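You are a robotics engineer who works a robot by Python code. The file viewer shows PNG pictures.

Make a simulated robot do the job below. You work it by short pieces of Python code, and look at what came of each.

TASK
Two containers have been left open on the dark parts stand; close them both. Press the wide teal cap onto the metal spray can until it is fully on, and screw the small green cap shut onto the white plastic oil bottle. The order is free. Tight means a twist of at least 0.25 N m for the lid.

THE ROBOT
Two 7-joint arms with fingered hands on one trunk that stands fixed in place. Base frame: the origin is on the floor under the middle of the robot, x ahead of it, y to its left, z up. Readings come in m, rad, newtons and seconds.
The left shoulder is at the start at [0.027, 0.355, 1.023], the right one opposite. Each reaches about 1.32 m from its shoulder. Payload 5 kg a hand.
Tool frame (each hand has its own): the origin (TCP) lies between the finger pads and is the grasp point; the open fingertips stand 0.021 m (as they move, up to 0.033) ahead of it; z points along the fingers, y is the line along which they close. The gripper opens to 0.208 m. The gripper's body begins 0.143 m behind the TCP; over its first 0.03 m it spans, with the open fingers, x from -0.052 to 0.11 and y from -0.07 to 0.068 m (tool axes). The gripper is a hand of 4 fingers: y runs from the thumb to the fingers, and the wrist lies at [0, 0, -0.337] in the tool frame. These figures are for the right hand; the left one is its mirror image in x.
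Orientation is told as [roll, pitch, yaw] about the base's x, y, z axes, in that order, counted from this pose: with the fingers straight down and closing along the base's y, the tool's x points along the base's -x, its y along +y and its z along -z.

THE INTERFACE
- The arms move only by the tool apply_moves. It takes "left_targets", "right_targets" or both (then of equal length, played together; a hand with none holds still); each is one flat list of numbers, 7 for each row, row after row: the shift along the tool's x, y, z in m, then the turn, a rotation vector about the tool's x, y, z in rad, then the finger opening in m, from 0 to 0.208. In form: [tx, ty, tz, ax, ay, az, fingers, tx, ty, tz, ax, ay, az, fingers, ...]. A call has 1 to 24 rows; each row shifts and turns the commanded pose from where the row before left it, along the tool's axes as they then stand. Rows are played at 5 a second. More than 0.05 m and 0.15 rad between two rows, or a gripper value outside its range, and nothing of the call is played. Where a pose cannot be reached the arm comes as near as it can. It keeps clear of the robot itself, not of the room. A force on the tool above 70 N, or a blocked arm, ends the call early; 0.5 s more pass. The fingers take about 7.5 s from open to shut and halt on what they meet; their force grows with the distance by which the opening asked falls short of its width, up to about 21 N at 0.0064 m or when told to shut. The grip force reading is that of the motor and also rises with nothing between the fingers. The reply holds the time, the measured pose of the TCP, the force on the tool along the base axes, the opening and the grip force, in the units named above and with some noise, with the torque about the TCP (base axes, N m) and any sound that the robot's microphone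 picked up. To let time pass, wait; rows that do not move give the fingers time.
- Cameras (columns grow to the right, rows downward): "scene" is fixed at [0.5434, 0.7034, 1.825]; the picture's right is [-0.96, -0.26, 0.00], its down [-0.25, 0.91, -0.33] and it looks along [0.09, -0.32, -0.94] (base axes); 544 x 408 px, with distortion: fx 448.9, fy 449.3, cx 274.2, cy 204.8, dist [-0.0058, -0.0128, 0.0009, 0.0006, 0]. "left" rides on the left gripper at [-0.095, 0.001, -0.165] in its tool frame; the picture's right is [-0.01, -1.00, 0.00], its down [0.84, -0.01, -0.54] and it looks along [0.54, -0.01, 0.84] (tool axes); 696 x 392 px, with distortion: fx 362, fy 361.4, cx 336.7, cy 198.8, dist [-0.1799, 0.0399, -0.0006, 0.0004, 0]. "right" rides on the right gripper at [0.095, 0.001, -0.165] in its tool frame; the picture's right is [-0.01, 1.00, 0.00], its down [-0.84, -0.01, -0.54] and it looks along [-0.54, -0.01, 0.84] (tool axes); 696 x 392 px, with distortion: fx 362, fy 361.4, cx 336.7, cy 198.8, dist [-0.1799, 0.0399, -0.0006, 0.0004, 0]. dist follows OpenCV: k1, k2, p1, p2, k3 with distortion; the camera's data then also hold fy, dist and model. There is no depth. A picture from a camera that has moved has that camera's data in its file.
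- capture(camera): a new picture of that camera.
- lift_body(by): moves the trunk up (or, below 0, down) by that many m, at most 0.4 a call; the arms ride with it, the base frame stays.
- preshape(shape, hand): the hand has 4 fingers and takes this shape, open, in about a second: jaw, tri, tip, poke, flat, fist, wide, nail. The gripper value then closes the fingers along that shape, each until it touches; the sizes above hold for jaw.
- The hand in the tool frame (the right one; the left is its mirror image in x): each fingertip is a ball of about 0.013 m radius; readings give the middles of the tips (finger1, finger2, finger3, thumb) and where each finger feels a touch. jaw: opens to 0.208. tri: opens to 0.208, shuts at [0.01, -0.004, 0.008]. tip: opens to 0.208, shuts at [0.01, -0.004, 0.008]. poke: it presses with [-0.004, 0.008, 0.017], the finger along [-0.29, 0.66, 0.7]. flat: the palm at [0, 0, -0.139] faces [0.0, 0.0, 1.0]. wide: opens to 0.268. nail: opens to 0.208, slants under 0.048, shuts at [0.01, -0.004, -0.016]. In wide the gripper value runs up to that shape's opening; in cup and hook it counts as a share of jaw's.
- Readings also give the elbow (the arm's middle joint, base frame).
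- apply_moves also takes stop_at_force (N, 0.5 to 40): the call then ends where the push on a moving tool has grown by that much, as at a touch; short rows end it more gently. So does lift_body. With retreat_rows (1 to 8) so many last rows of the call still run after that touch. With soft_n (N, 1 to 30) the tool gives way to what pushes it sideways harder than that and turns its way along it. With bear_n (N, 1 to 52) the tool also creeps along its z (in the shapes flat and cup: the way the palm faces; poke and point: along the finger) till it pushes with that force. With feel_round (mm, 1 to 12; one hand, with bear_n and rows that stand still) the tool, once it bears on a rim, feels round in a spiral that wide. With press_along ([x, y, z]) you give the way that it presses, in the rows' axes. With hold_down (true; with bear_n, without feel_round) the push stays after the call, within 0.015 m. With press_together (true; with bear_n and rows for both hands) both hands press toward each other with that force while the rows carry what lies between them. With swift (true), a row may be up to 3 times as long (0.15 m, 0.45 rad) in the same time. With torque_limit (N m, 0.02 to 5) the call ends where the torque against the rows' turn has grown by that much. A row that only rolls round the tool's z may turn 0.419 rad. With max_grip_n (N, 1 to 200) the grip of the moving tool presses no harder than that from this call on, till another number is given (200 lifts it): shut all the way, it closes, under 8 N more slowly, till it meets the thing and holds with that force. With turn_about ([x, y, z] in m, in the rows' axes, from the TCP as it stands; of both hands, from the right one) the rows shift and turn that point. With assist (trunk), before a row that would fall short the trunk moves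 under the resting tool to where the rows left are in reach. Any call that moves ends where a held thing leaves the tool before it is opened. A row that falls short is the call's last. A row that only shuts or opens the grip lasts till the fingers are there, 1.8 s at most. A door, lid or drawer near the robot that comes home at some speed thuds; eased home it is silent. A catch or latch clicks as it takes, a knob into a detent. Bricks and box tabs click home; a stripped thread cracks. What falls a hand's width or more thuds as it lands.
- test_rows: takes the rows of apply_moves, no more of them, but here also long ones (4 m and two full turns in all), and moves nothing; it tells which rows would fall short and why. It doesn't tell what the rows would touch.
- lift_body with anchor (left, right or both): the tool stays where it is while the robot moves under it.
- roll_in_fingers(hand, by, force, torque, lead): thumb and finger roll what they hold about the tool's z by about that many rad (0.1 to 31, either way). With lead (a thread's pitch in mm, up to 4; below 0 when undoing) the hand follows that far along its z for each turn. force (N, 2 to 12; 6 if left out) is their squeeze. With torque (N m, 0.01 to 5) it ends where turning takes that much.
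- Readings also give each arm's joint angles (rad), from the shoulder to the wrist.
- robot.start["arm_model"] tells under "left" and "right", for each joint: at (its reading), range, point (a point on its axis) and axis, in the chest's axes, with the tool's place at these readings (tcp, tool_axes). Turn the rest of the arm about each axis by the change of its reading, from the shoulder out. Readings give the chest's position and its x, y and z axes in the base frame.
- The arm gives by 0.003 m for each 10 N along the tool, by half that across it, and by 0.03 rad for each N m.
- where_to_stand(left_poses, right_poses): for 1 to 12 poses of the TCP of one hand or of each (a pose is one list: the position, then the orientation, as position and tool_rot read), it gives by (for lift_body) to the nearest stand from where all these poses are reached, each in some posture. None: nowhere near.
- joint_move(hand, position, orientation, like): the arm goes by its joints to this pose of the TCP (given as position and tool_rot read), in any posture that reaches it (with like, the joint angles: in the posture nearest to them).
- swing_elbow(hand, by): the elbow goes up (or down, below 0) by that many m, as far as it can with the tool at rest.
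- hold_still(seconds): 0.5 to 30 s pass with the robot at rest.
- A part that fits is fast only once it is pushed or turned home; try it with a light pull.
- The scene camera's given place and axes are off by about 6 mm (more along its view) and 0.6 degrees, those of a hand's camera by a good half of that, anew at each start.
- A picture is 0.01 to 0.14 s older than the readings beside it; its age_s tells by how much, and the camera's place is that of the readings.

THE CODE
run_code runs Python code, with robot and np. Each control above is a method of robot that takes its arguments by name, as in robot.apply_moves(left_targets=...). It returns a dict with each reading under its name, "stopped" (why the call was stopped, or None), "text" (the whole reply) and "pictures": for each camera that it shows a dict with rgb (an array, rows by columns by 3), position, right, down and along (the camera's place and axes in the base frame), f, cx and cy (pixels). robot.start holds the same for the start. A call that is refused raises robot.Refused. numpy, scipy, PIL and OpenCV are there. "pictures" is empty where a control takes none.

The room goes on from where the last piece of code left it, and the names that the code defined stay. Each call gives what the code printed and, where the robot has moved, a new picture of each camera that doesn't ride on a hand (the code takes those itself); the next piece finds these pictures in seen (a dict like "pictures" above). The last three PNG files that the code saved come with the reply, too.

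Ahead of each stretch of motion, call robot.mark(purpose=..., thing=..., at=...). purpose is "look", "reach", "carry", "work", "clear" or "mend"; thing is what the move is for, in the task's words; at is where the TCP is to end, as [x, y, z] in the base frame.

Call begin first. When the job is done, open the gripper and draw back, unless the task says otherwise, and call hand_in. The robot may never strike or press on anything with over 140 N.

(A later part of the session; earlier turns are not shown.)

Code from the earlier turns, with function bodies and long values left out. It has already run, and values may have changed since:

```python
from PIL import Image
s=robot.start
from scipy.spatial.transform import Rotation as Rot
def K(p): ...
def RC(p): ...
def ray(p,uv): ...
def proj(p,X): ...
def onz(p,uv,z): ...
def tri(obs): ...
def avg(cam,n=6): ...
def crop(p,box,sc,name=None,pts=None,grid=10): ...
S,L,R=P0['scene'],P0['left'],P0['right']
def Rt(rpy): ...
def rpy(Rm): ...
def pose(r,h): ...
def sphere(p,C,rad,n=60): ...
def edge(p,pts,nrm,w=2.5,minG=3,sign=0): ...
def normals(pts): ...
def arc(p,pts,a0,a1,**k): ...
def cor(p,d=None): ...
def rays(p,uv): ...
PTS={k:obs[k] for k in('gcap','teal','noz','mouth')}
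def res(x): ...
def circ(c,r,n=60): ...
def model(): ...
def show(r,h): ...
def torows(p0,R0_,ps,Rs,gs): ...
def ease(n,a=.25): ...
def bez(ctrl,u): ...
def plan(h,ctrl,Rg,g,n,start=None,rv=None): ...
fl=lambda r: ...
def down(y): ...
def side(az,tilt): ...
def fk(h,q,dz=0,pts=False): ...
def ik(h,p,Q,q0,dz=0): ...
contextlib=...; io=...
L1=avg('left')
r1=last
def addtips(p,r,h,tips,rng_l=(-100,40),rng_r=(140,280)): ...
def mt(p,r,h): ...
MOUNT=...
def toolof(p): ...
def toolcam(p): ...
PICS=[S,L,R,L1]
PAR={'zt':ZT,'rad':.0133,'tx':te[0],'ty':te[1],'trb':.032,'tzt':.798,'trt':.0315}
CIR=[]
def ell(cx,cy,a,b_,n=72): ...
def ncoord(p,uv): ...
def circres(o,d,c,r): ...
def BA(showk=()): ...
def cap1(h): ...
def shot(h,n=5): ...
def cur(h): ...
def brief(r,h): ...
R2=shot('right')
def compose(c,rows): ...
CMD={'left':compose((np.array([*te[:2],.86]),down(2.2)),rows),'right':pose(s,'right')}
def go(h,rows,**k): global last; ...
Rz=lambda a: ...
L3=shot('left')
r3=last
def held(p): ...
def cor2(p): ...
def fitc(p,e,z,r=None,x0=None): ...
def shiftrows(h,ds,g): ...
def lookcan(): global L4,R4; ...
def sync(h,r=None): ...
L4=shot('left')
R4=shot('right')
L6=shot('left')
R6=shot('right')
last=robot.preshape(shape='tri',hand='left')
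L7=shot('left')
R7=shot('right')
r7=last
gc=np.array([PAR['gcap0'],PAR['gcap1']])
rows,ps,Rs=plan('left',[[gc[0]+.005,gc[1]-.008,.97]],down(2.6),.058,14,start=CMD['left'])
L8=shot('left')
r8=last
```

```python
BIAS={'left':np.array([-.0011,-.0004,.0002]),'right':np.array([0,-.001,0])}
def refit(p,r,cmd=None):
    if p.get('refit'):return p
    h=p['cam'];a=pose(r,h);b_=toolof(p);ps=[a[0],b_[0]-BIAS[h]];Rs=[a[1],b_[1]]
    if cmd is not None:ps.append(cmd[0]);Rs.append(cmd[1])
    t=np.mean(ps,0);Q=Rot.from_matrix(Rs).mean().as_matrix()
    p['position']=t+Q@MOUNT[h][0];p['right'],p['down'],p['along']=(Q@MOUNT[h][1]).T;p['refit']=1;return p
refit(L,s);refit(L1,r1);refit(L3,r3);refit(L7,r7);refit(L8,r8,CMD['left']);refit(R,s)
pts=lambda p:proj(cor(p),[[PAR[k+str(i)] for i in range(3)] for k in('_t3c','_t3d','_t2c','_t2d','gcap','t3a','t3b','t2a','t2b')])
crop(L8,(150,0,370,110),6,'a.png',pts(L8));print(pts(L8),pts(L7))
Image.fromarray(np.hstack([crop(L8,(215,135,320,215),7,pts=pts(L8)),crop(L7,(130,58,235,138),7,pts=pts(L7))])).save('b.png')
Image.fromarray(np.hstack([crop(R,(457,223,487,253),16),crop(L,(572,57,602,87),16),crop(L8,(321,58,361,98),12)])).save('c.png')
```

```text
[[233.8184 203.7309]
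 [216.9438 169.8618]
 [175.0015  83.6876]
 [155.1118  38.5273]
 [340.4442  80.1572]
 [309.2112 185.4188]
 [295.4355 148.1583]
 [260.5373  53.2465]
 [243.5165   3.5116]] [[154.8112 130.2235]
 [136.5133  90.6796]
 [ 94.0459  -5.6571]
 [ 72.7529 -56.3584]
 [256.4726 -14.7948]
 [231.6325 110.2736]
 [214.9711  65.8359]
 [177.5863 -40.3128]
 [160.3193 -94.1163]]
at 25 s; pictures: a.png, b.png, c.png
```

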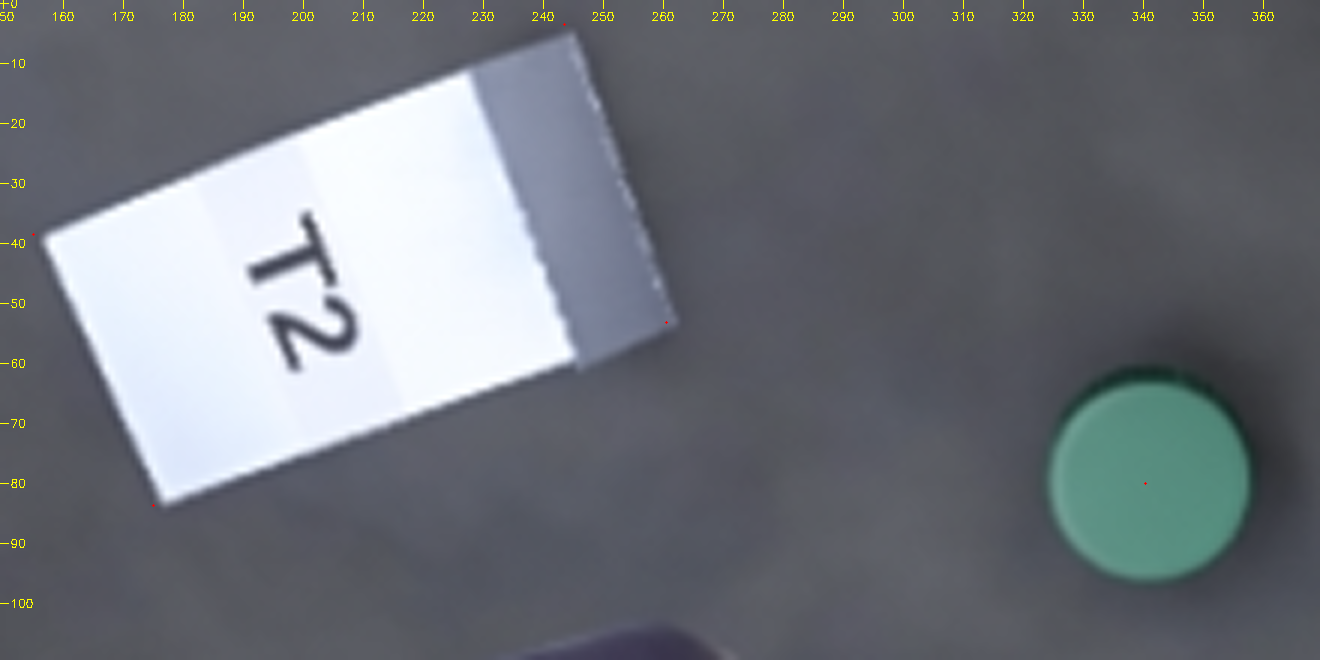

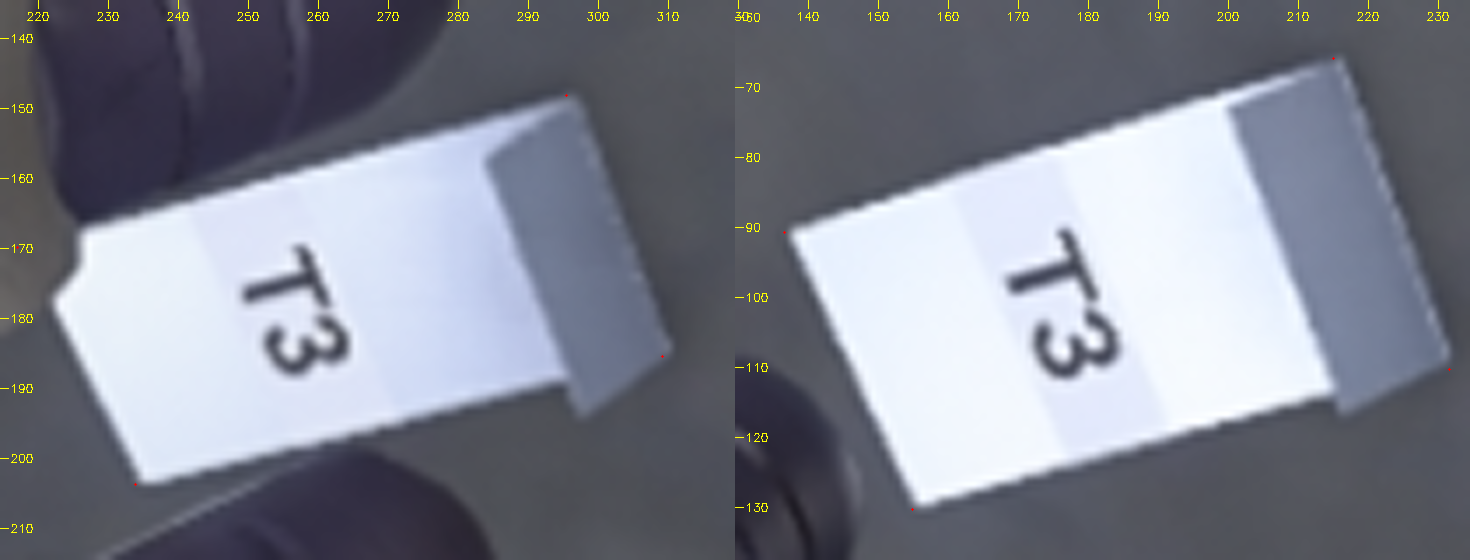

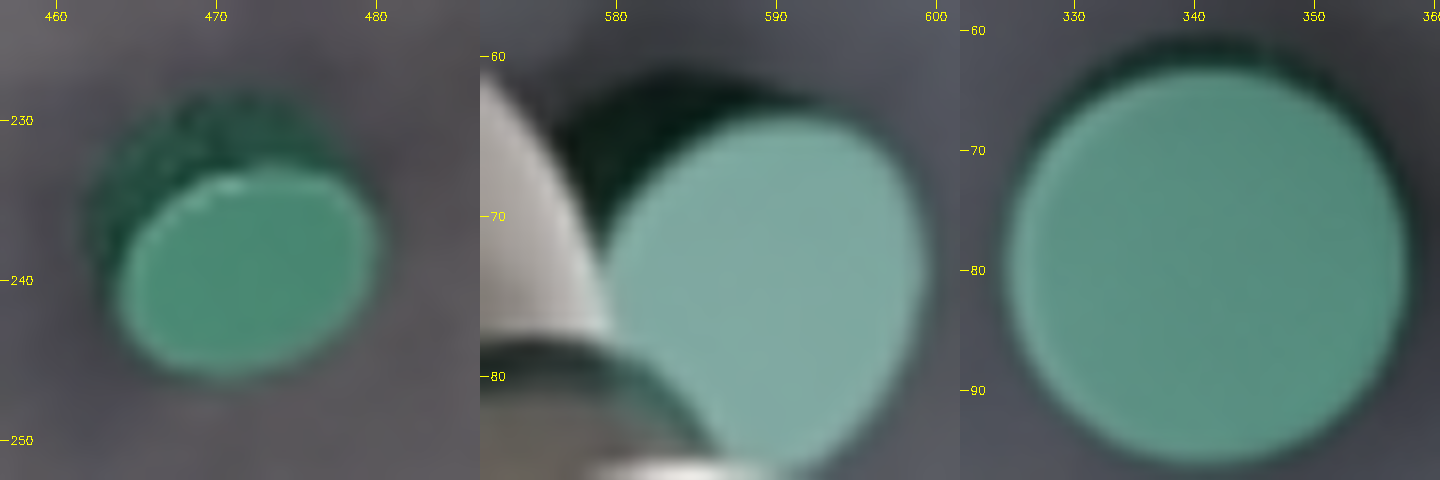

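```python
PICS+= [L7,L8]
for k,p,uv in[('_t2c',L8,(176.6,83.8)),('_t2d',L8,(156.4,38.8)),('t2a',L8,(262.5,53.3)),('t2b',L8,(245,4.5)),('_t3c',L8,(234.7,203.9)),('t3a',L8,(310.8,184.5)),('t3b',L8,(297,147.9)),
 ('_t3c',L7,(155.3,130)),('_t3d',L7,(137.1,90.4)),('t3a',L7,(232,108.6)),('t3b',L7,(216,65.5))]:PTS[k].append((p,uv))
zt=PAR['zt'];PAR.update(grt=.016,grb=.017,mr=.0143,br=.031,bz1=.85,bz2=.86)
G=('gcap0','gcap1','gcap2','grt');GB=('gcap0','gcap1','zt','grb')
CIR.append((L8,arc(L8,ell(341,79.6,16.6,16.6),0,360,w=1.5),G))
CIR.append((L8,arc(L8,ell(341,77,16.4,16.4),240,300,w=1.2,sign=1),GB))
for p,a,ab in((L,(170,400),(220,280)),(R,(0,360),(180,300)),(S,(0,360),None)):
    CIR.append((p,arc(p,proj(cor(p),circ([*gc,.7745],.016,40)),*a,w=1.8),G))
    if ab:CIR.append((p,arc(p,proj(cor(p),circ([*gc,zt],.0167,40)),*ab,w=1.5),GB))
b=np.array([PAR['mouth%d'%i] for i in range(3)]);MO=('mouth0','mouth1','mouth2','mr')
n0=len(CIR)
CIR.append((L,arc(L,proj(cor(L),circ(b,.0142)),0,360,w=1.5,sign=-1),MO))
CIR.append((L,arc(L,proj(cor(L),circ([*b[:2],.848],.031)),160,265,w=2.5,sign=1),('mouth0','mouth1','bz1','br')))
CIR.append((L,arc(L,proj(cor(L),circ([*b[:2],.858],.031)),160,265,w=2.5,sign=-1),('mouth0','mouth1','bz2','br')))
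CIR.append((S,arc(S,proj(cor(S),circ([*b[:2],.865],.031)),0,360,w=1.5,sign=-1),('mouth0','mouth1','bz2','br')))
BA(('gcap','mouth'))
pp=np.vstack([c[1] for c in CIR if c[0] is L]);b=np.array([PAR['mouth%d'%i] for i in range(3)])
crop(L,(475,25,620,125),9,'a.png',np.vstack([pp,proj(cor2(L),circ([*b[:2],.875],PAR['br'])),proj(cor2(L),circ([*b[:2],b[2]-.014],PAR['mr']))]))
gc=np.array([PAR['gcap0'],PAR['gcap1']]);cn=np.array([PAR['cx'],PAR['cy']])
def boxd(v,hx,hy):return np.linalg.norm(np.maximum(np.abs(v)-[hx,hy],0))
for px in(-.029,.029):
  for deg in range(50,260,5):
    Q=down(np.radians(deg));t=gc-(Q[:2,0]*px)
    vb=Q[:2,:2].T@(b[:2]-t);vc=Q[:2,:2].T@(cn-t)
    cl=[boxd(vb,.045,.125)-.0315,boxd(vc,.045,.125)-.033,boxd(vc,.056,.075)-.033]
    if min(cl)>.002:print(px,deg,np.array(cl))
```

```text
scene [-0.      0.0021  0.0011 -0.0103 -0.0023 -0.0028] [0.0027 0.0037 0.0017 0.0035 0.0025 0.002 ]
left [ 0.0016 -0.0026 -0.002  -0.0013 -0.0037 -0.0021] [0.0004 0.0004 0.0004 0.0017 0.0015 0.001 ]
right [ 0.0026  0.0035 -0.0052  0.0001 -0.0082 -0.0025] [0.0007 0.0005 0.0004 0.0019 0.0023 0.0013]
left [-0.      0.0002  0.      0.      0.0002  0.0001]
right [ 0.0002  0.0001 -0.     -0.0001 -0.0003 -0.0002]
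left [-0.0003 -0.0005 -0.     -0.0004  0.0003 -0.0001]
left [-0.      0.0002 -0.0001  0.0001 -0.0001  0.0001]
left [ 0.0003  0.0001  0.      0.0002 -0.0004  0.0001]
left [-0.0002 -0.0001  0.0001 -0.0002  0.0003 -0.0002]
cost 55.89594584603878
{'zt': (0.7591, 0.0009), 'rad': (0.013, 0.0001), 'tx': (0.8393, 0.0006), 'ty': (0.4555, 0.0006), 'trb': (0.0327, 0.0003), 'tzt': (0.8016, 0.0012), 'trt': (0.0315, 0.0003), 'gcap0': (0.6458, 0.0004), 'gcap1': (0.5876, 0.0005), 'gcap2': (0.7738, 0.0011), 'mouth0': (0.5757, 0.0005), 'mouth1': (0.6784, 0.0007), 'mouth2': (0.9274, 0.0011), 'cx': (0.7654, 0.0006), 'cy': (0.6091, 0.0005), 'crb': (0.0309, 0.0006), 'czr': (0.8847, 0.0011), 'crr': (0.0318, 0.0004), 'grt': (0.0165, 0.0001), 'grb': (0.0168, 0.0003), 'mr': (0.0144, 0.0001), 'br': (0.0307, 0.0002), 'bz1': (0.8473, 0.0016), 'bz2': (0.8616, 0.0016)}
-0.029 65 [0.0052 0.021  0.0164]
-0.029 70 [0.0138 0.012  0.0124]
-0.029 75 [0.0221 0.0027 0.0098]
-0.029 185 [0.0144 0.014  0.003 ]
-0.029 190 [0.0058 0.0145 0.0035]
0.029 125 [0.0091 0.002  0.0097]
0.029 130 [0.0091 0.0114 0.0122]
0.029 135 [0.0083 0.0204 0.0161]
0.029 140 [0.0066 0.0288 0.021 ]
0.029 145 [0.004  0.0367 0.0267]
0.029 245 [0.0052 0.021  0.0164]
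0.029 250 [0.0138 0.012  0.0124]
0.029 255 [0.0221 0.0027 0.0098]
at 25 s; pictures: a.png
```

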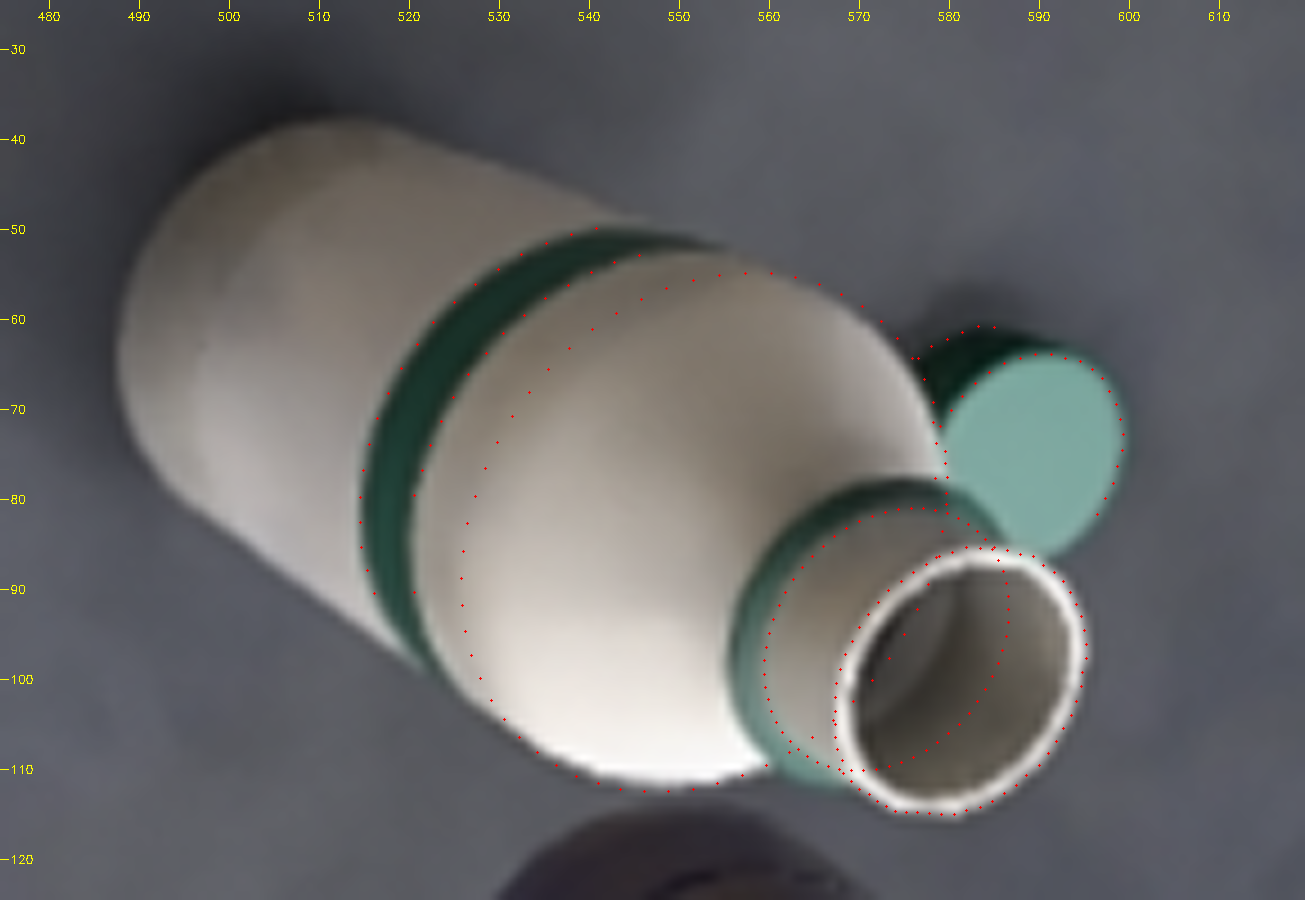

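```python
PX=np.array([-.029,0,.008])
yw=np.radians(69.5);Q=down(yw);gt=np.array([*gc,PAR['zt']+.013])-Q@PX;print(gt)
robot.mark(purpose='reach',thing='small green cap',at=fl(gt))
p0,Q0=CMD['left'];n=18
u=np.r_[ease(12,.2),np.ones(n-12)];w=np.r_[np.zeros(n-9),ease(9,.35)]
ps=np.c_[p0[0]+(gt[0]-p0[0])*u,p0[1]+(gt[1]-p0[1])*u,p0[2]+(.803-p0[2])*w];Rs=[down(2.6+(yw-2.6)*k) for k in u]
rows=torows(p0,Q0,ps,Rs,[.052]*n);print(np.abs(rows[:,5]).max(),ps[:,2],u)
go('left',rows)
L9=shot('left');r9=last;refit(L9,r9,CMD['left']);R9=shot('right')
Mg=np.vstack([circ([*gc,PAR['gcap2']],PAR['grt']),circ([*gc,PAR['zt']],PAR['grb'])])
crop(L9,(240,50,440,190),6,'a.png',proj(cor(L9),Mg));crop(R9,(390,180,580,392),5,'b.png');
```

```text
[0.6357 0.5605 0.7801]
0.14348236239971837 [0.97   0.97   0.97   0.97   0.97   0.97   0.97   0.97   0.97   0.9655
 0.9519 0.9293 0.9008 0.8722 0.8437 0.8211 0.8075 0.803 ] [0.0216 0.0862 0.1897 0.2931 0.3966 0.5    0.6034 0.7069 0.8103 0.9138
 0.9784 1.     1.     1.     1.     1.     1.     1.    ]
time_s: 29.2
left_position: [0.636, 0.5616, 0.8023]
left_tool_rot: [0.003, 0.0, 1.211]
left_contact_force: [0.0, 0.5, -0.5]
left_ft_torque: [0.04, 0.02, 0.0]
left_opening: 0.0515
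left_grip_force: 0.1
left_shape: tri
left_fingertips: [[-0.029, 0.0382, 0.0091], [0.0293, 0.0387, 0.0091], [0.0287, -0.0384, 0.0073], [-0.0291, -0.0391, 0.0085]]
left_joint angles: [-0.756, 2.056, 0.792, 1.84, -1.255, 1.44, 0.234]
left_elbow: [0.2312, 0.794, 1.1908]
left joints allow a turn about the tool's z of: [3.142, -3.142]
cam-tool [0.6352 0.5617 0.8036] [0.0053 0.0024 1.2138] cmd [0.6357 0.5605 0.803 ] [0.    0.    1.213]
at 29 s; pictures: scene, a.png, b.png
```

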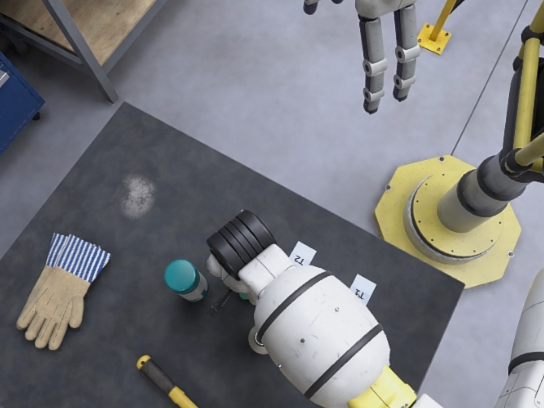

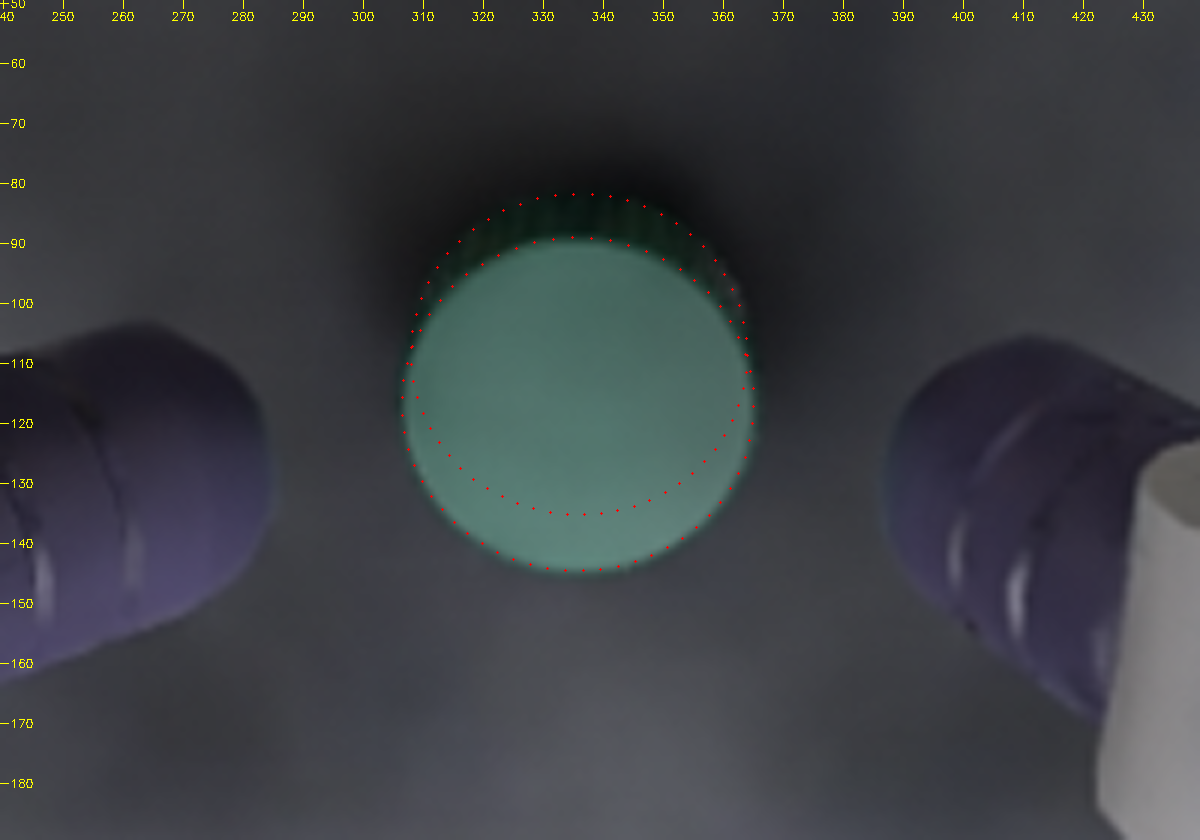

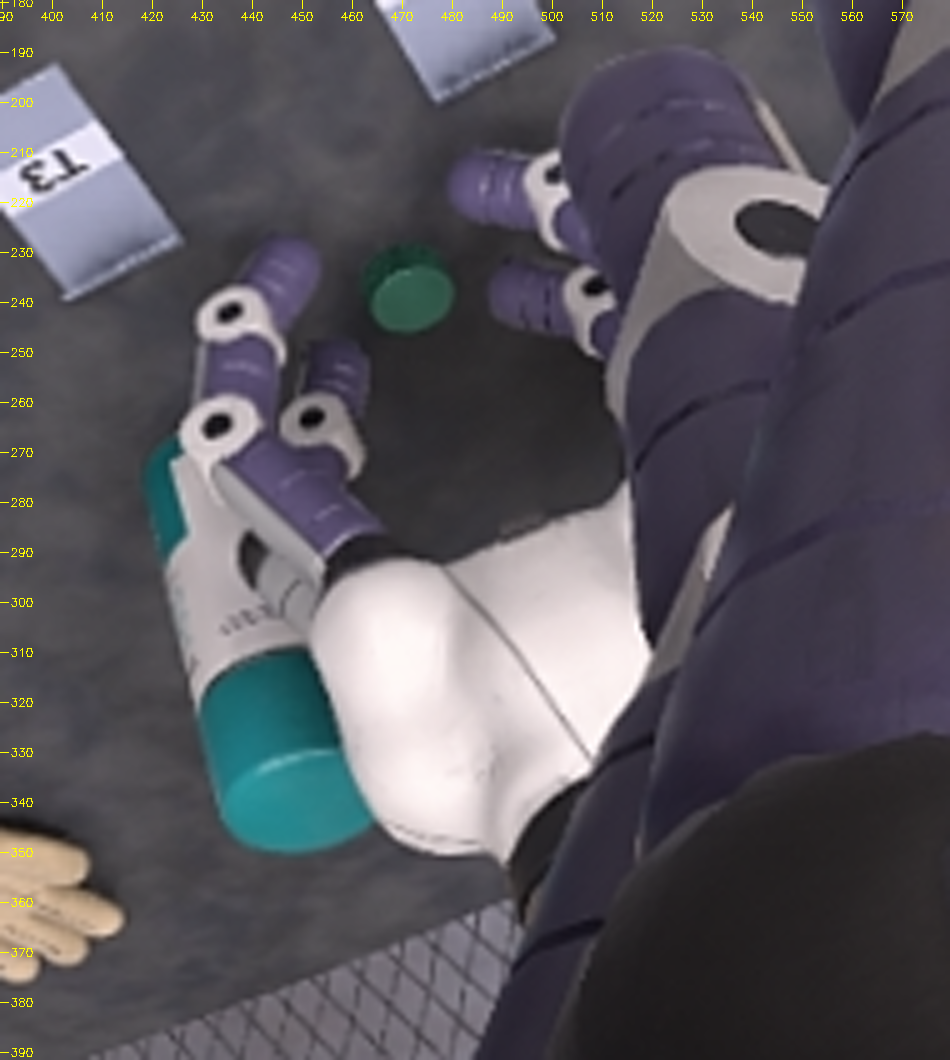

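```python
rows=shiftrows('left',[[0,-.0005,-.005]]+[[0,0,-.005]]*2+[[0,0,-.003],[0,0,-.002],[0,0,-.0015],[0,0,-.001],[0,0,-.001]]+[[0,0,0]]*2,.042)
go('left',rows,stop_at_force=3)
L10=shot('left');r10=last;refit(L10,r10);sync('left')
crop(L10,(240,50,440,190),6,'a.png',proj(cor(L10),Mg));
```

```text
time_s: 31.1
left_position: [0.6341, 0.5603, 0.783]
left_tool_rot: [0.001, 0.002, 1.211]
left_contact_force: [-0.6, 0.8, 0.7]
left_ft_torque: [-0.04, 0.0, 0.0]
left_opening: 0.043
left_grip_force: 0.2
left_shape: tri
left_fingertips: [[-0.0291, 0.0343, 0.0086], [0.0288, 0.0338, 0.0077], [0.0282, -0.034, 0.0086], [-0.0284, -0.0342, 0.0078]]
left_touch: [-, -, [0.0277, -0.0319, 0.0226], -]
left_joint angles: [-0.771, 2.054, 0.775, 1.848, -1.269, 1.407, 0.239]
left_elbow: [0.2307, 0.7937, 1.1878]
left joints allow a turn about the tool's z of: [3.142, -3.142]
stopped in row 7 (left hand): the force on the tool changed by as much as was asked; the commanded pose now lies on the row's line, as far along as the tool got
cam-tool [0.6352 0.5599 0.7826] [0.0009 0.0032 1.2134] cmd [0.6357 0.56   0.7795] [0.    0.    1.213]
sync [-0.0005  0.0004  0.0047] [0.6352 0.5604 0.7842]
at 31 s; pictures: scene, a.png
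```

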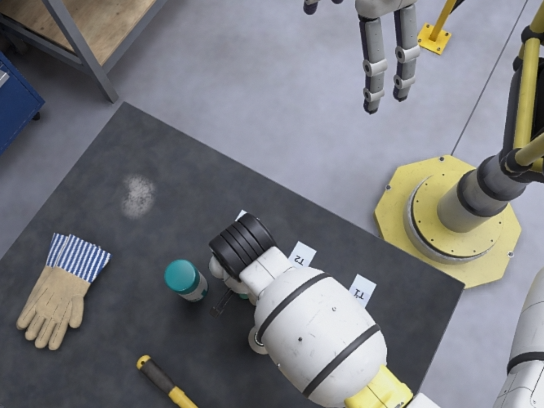

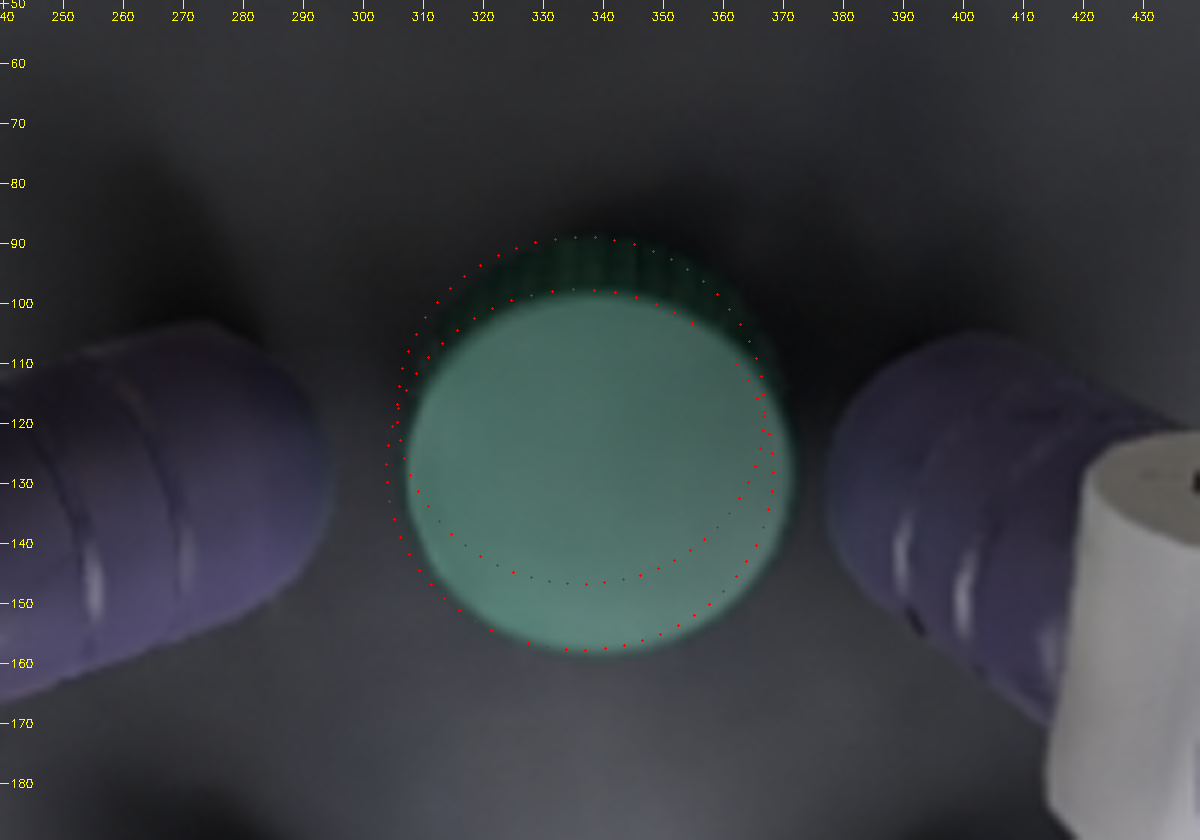

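```python
go('left',np.array([[-.0003,-.0012,.001,0,0,0,.036],[0,0,0,0,0,0,0],[0,0,0,0,0,0,0]]),max_grip_n=10)
L11=shot('left');r11=last;refit(L11,r11);R11=shot('right')
crop(L11,(240,50,440,260),5,'a.png',proj(cor(L11),Mg));crop(R11,(420,195,520,275),10,'b.png',proj(cor(R),Mg));
```

```text
time_s: 32.4
left_position: [0.6365, 0.5618, 0.7827]
left_tool_rot: [0.001, 0.0, 1.211]
left_contact_force: [0.5, -1.1, 1.4]
left_mean force: [0.76, 0.16, 0.62]
left_ft_torque: [0.05, -0.01, 0.01]
left_opening: 0.0301
left_grip_force: 10.2
left_shape: tri
left_fingertips: [[-0.0291, 0.0271, 0.0078], [0.0291, 0.0162, 0.0045], [0.0293, -0.0157, 0.0038], [-0.0289, -0.0271, 0.0079]]
left_touch: [[-0.031, 0.0174, 0.0083], -, -, [-0.0288, -0.0174, 0.0078]]
left_joint angles: [-0.773, 2.058, 0.775, 1.847, -1.271, 1.405, 0.239]
left_elbow: [0.2289, 0.7933, 1.1868]
left joints allow a turn about the tool's z of: [3.142, -3.142]
cam-tool [0.6363 0.5593 0.7831] [0.001  0.0018 1.2107] cmd [0.6364 0.5603 0.7832] [0.    0.    1.213]
at 32 s; pictures: scene, a.png, b.png
```

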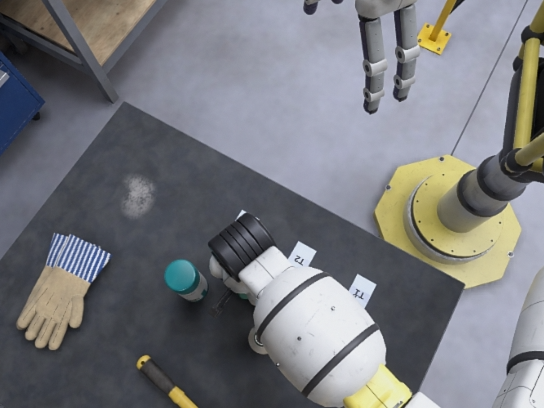

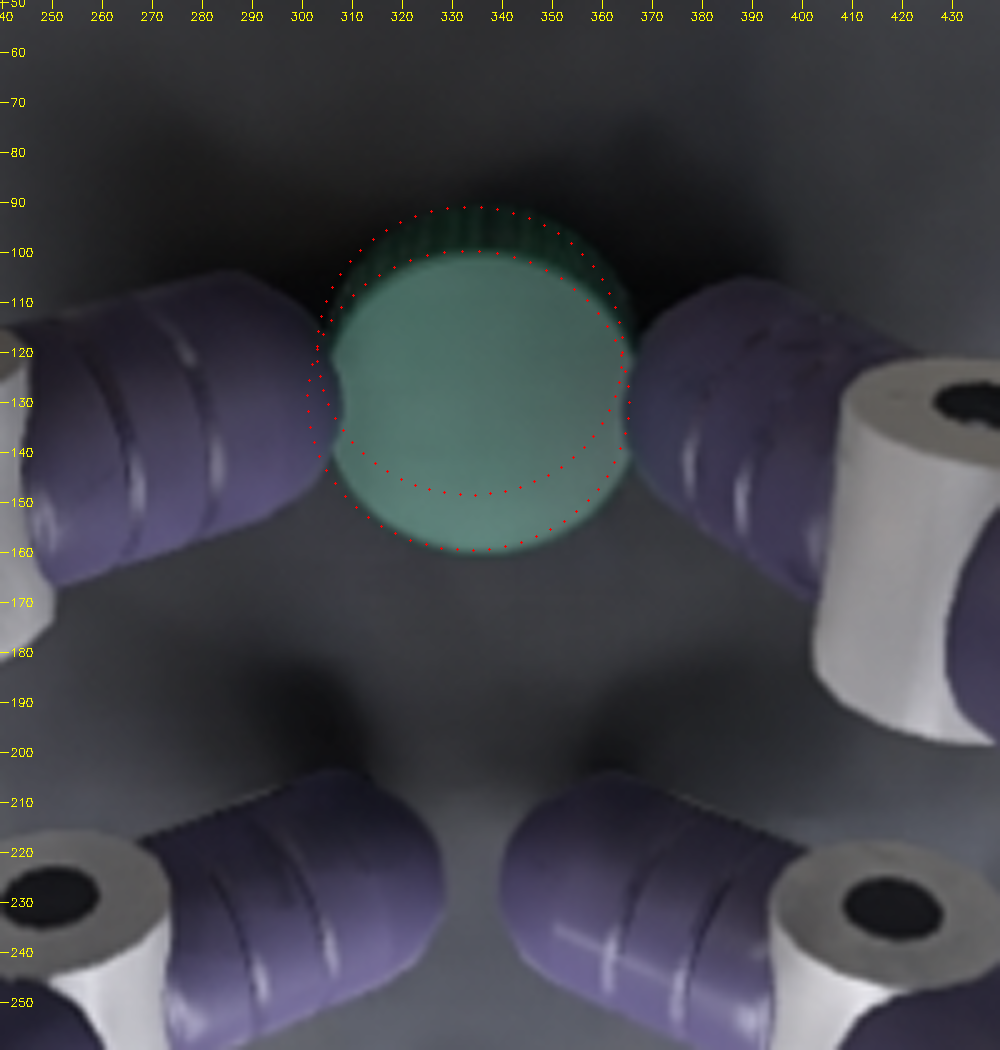

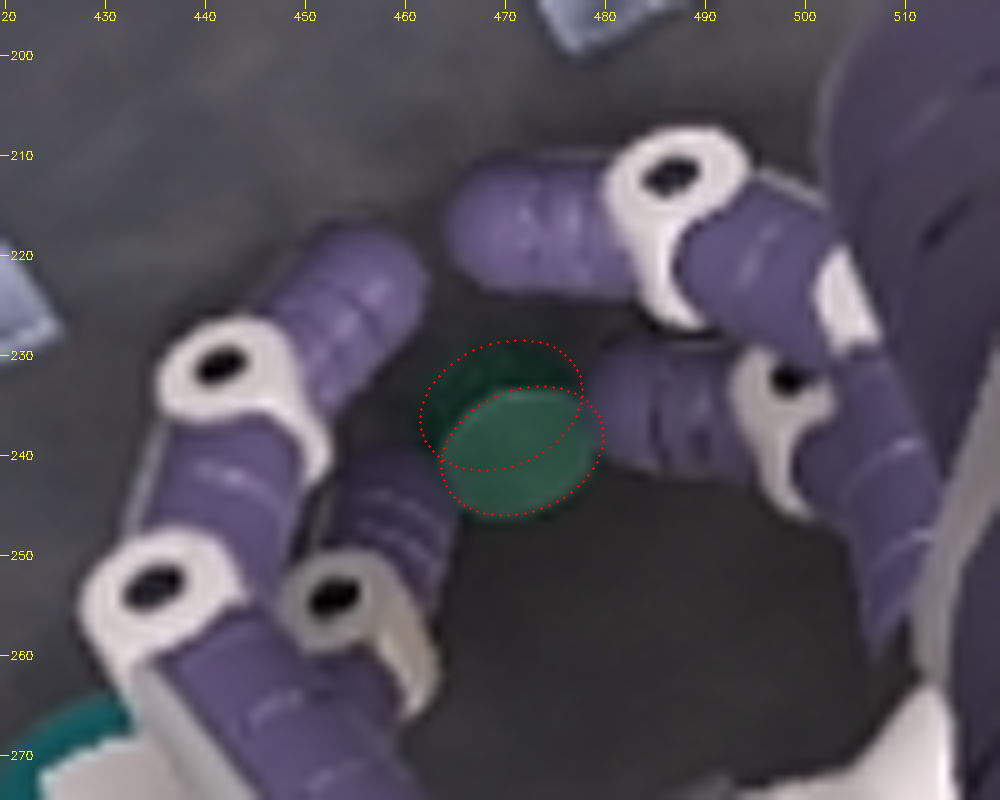

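```python
robot.mark(purpose='carry',thing='small green cap',at=fl(np.array([*b[:2],.94])-down(4.15)@PX))
p0,Q0=CMD['left']
rows,ps,Rs=plan('left',[[*p0[:2],.975]],Q0,0,10,start=CMD['left'])
go('left',rows)
L12=shot('left');R12=shot('right')
Image.fromarray(np.hstack([crop(L11,(290,80,385,170),7),crop(L12,(290,80,385,170),7)])).save('a.png');crop(R12,(440,280,570,392),8,'b.png')
def quiet(f,*a,**k):
    with contextlib.redirect_stdout(io.StringIO()):return f(*a,**k)
for az in(1.32,1.36,1.40):
 for tl in(0,.03):
  for back in(.013,.008):
    Q=side(az,tl);p=np.array([*b[:2],.828])-Q[:,2]*back
    rows,ps,Rs=quiet(plan,'right',[p-Q[:,2]*.3+[0,0,.08],p-Q[:,2]*.2,p],Q,.1,24,start=CMD['right'])
    q,e=ik('right',p,Q,np.array([1.3,-.3,-1.5,1.2,.1,-.3,2.6]))
    print(az,tl,back,robot.test_rows(right_targets=fl(rows))['text'].split('\n')[0][:130],q.round(2),round(e,4),fk('right',q,pts=True)[2][[3,5]].round(3).tolist())
```

```text
max step 0.0252 0.0
time_s: 33.6
left_position: [0.6363, 0.5593, 0.8548]
left_tool_rot: [-0.003, 0.003, 1.21]
left_contact_force: [-0.7, 0.1, 0.3]
left_ft_torque: [0.09, -0.02, -0.01]
left_opening: 0.0131
left_grip_force: 0.1
left_shape: tri
left_fingertips: [[-0.029, 0.0199, 0.0085], [0.0294, 0.0197, 0.0077], [0.029, -0.0177, 0.0101], [-0.0284, -0.0211, 0.0086]]
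left_joint angles: [-0.698, 2.073, 0.812, 1.81, -1.206, 1.501, 0.222]
left_elbow: [0.2242, 0.7903, 1.2104]
left joints allow a turn about the tool's z of: [3.142, -3.142]
stopped in row 5 (left hand): the held thing left the tool; the commanded pose is now the measured one
cam-tool [0.6354 0.5584 0.8524] [0.0002 0.0023 1.2118] cmd [0.6364 0.5603 0.975 ] [0.    0.    1.213]
1.32 0 0.013 every row is in reach [ 1.13 -0.38 -1.5   1.18 -0.24 -0.22  2.89] 0.0001 [[0.439, -0.13, 0.82], [0.489, 0.339, 0.828]]
1.32 0 0.008 right hand would fall short: row 23, 24 (row 23: the arm would meet the robot's body; short by 0.004 m and 0.017 rad; no clear pos [ 1.16 -0.38 -1.52  1.18 -0.3  -0.22  2.98] 0.0044 [[0.443, -0.13, 0.829], [0.491, 0.34, 0.829]]
1.32 0.03 0.013 every row is in reach [ 1.15 -0.38 -1.5   1.19 -0.08 -0.24  2.74] 0.0 [[0.442, -0.13, 0.826], [0.489, 0.339, 0.839]]
1.32 0.03 0.008 right hand would fall short: row 23 (row 23: the arm would meet the robot's body; short by 0.004 m and 0.017 rad; no clear posture [ 1.21 -0.38 -1.56  1.18 -0.23 -0.24  2.98] 0.0039 [[0.452, -0.13, 0.849], [0.491, 0.34, 0.839]]
1.36 0 0.013 every row is in reach [ 1.1  -0.38 -1.45  1.16  0.02 -0.15  2.58] 0.0 [[0.433, -0.13, 0.808], [0.503, 0.336, 0.828]]
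1.36 0 0.008 every row is in reach [ 1.17 -0.38 -1.52  1.15 -0.29 -0.16  2.98] 0.0026 [[0.445, -0.13, 0.833], [0.504, 0.338, 0.829]]
1.36 0.03 0.013 every row is in reach [ 1.15 -0.38 -1.48  1.17  0.06 -0.18  2.6 ] 0.0 [[0.443, -0.132, 0.826], [0.503, 0.336, 0.839]]
1.36 0.03 0.008 right hand would fall short: row 23 (row 23: the arm would meet the robot's body; short by 0.004 m and 0.017 rad; no clear posture [ 1.22 -0.38 -1.56  1.16 -0.22 -0.18  2.98] 0.002 [[0.453, -0.13, 0.853], [0.504, 0.339, 0.839]]
1.4 0 0.013 every row is in reach [ 1.14 -0.38 -1.48  1.14  0.06 -0.09  2.58] 0.0 [[0.441, -0.132, 0.822], [0.516, 0.333, 0.828]]
1.4 0 0.008 right hand would fall short: row 21, 22, 23 (row 21: the arm would meet the robot's body; short by 0.014 m and 0.052 rad; no clear [ 1.18 -0.38 -1.52  1.12 -0.28 -0.09  2.98] 0.0017 [[0.447, -0.13, 0.837], [0.517, 0.337, 0.828]]
1.4 0.03 0.013 right hand would fall short: row 21 (row 21: the arm would meet the robot's body; short by 0.015 m and 0.07 rad; the last pose is  [ 1.18 -0.37 -1.51  1.15  0.1  -0.12  2.61] 0.0 [[0.45, -0.134, 0.84], [0.516, 0.334, 0.839]]
1.4 0.03 0.008 right hand would fall short: row 20, 21, 22, 23 (row 20: the arm would meet the robot's body; short by 0.003 m and 0.017 rad; no c [ 1.23 -0.38 -1.56  1.13 -0.19 -0.11  2.96] 0.001 [[0.455, -0.13, 0.857], [0.517, 0.338, 0.838]]
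at 34 s; pictures: scene, a.png, b.png
```

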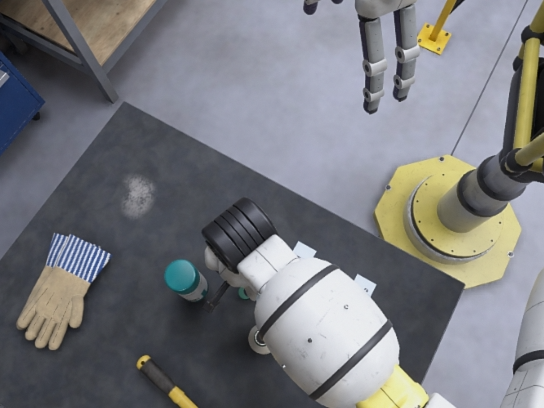

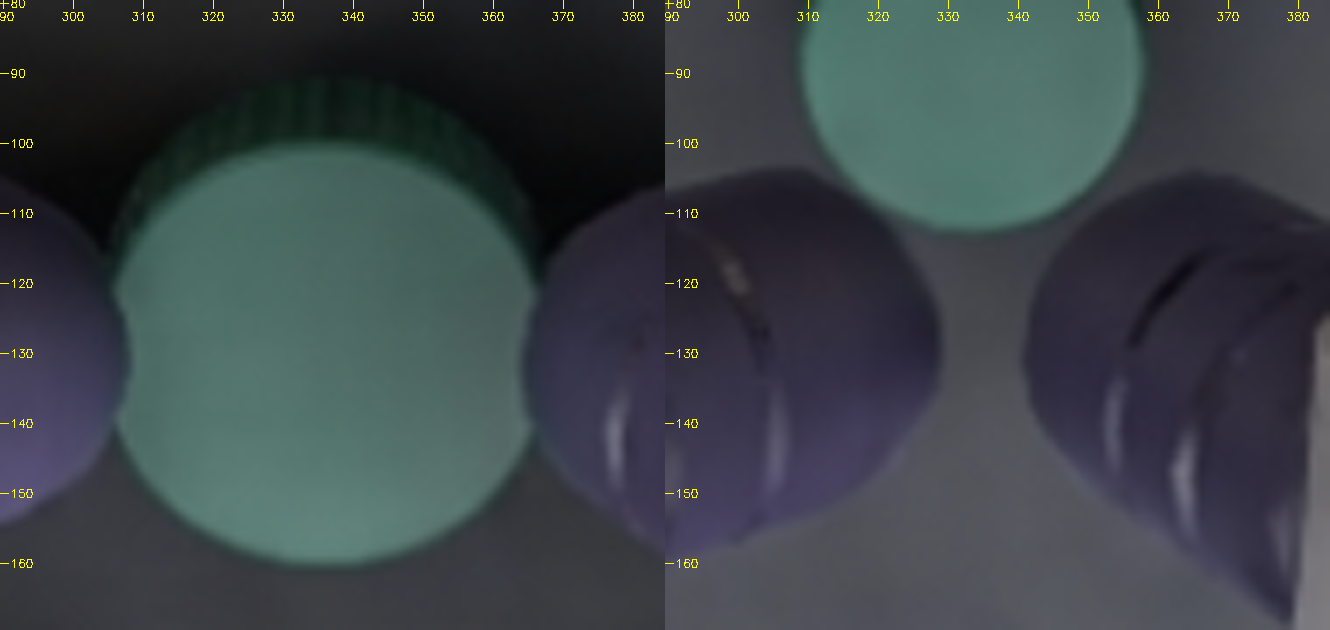

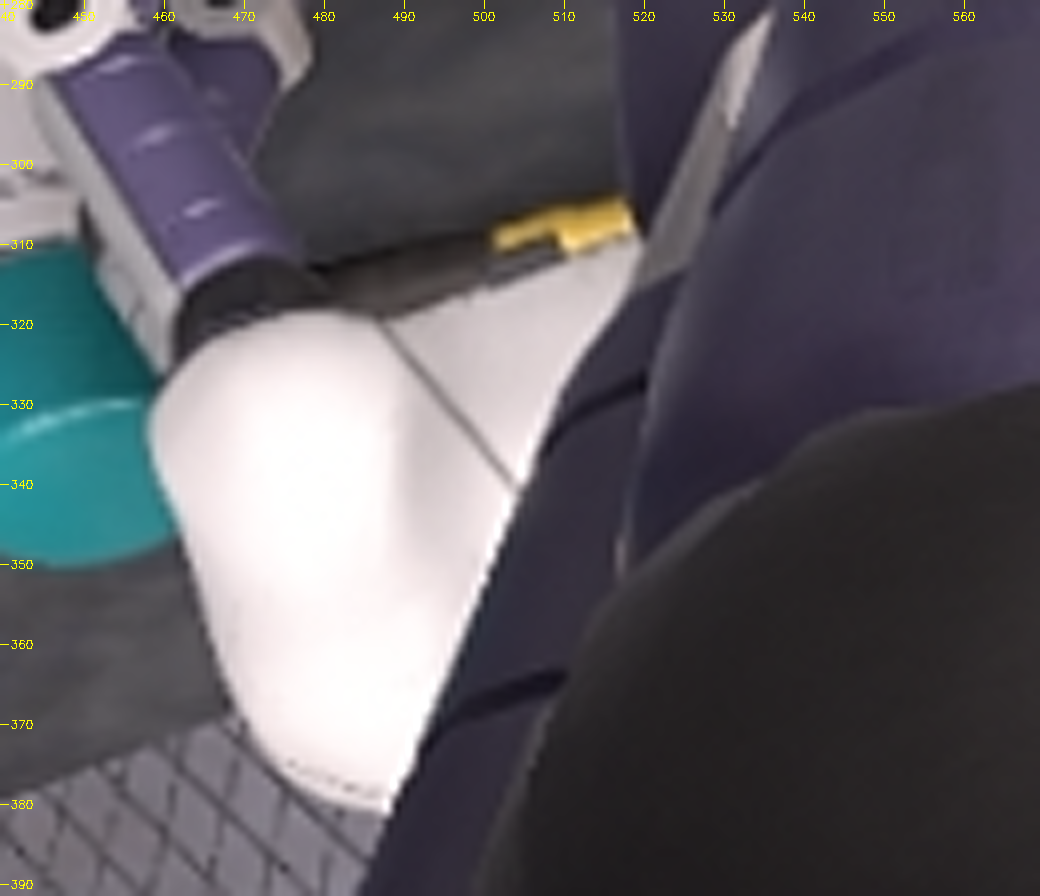

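```python
r12=last;sync('left');refit(L12,r12,CMD['left'])
e=arc(L12,ell(333.3,88,24.5,24.3),0,360,w=2.5);print(fitc(cor(L12),e,PAR['gcap2']))
e=arc(R12,proj(cor(R),circ([*gc,.7738],.0165,40)),0,360,w=2);print(fitc(cor2(R),e,PAR['gcap2']),gc)
q=cor(toolcam(L8))
for nm,uv in(('dip1',(190,122.5)),('pip1',(96,178)),('dipT',(466,132))):
    o,d=ray(q,uv);print(nm,o+d*(-.0435-o[0])/d[0])
crop(L12,(0,0,696,392),2,'a.png',grid=50);crop(R12,(420,195,520,295),10,'b.png',proj(cor2(R),Mg));
```

```text
sync [ 0.0004 -0.0011 -0.1205] [0.6368 0.5592 0.8545]
(array([0.6456, 0.5879, 0.0165]), 0.16)
(array([0.648 , 0.587 , 0.0172]), 0.94) [0.6458 0.5876]
dip1 [-0.0435  0.0637 -0.0191]
pip1 [-0.0435  0.0795 -0.0688]
dipT [-0.0435 -0.0546 -0.0263]
at 34 s; pictures: scene, a.png, b.png
```

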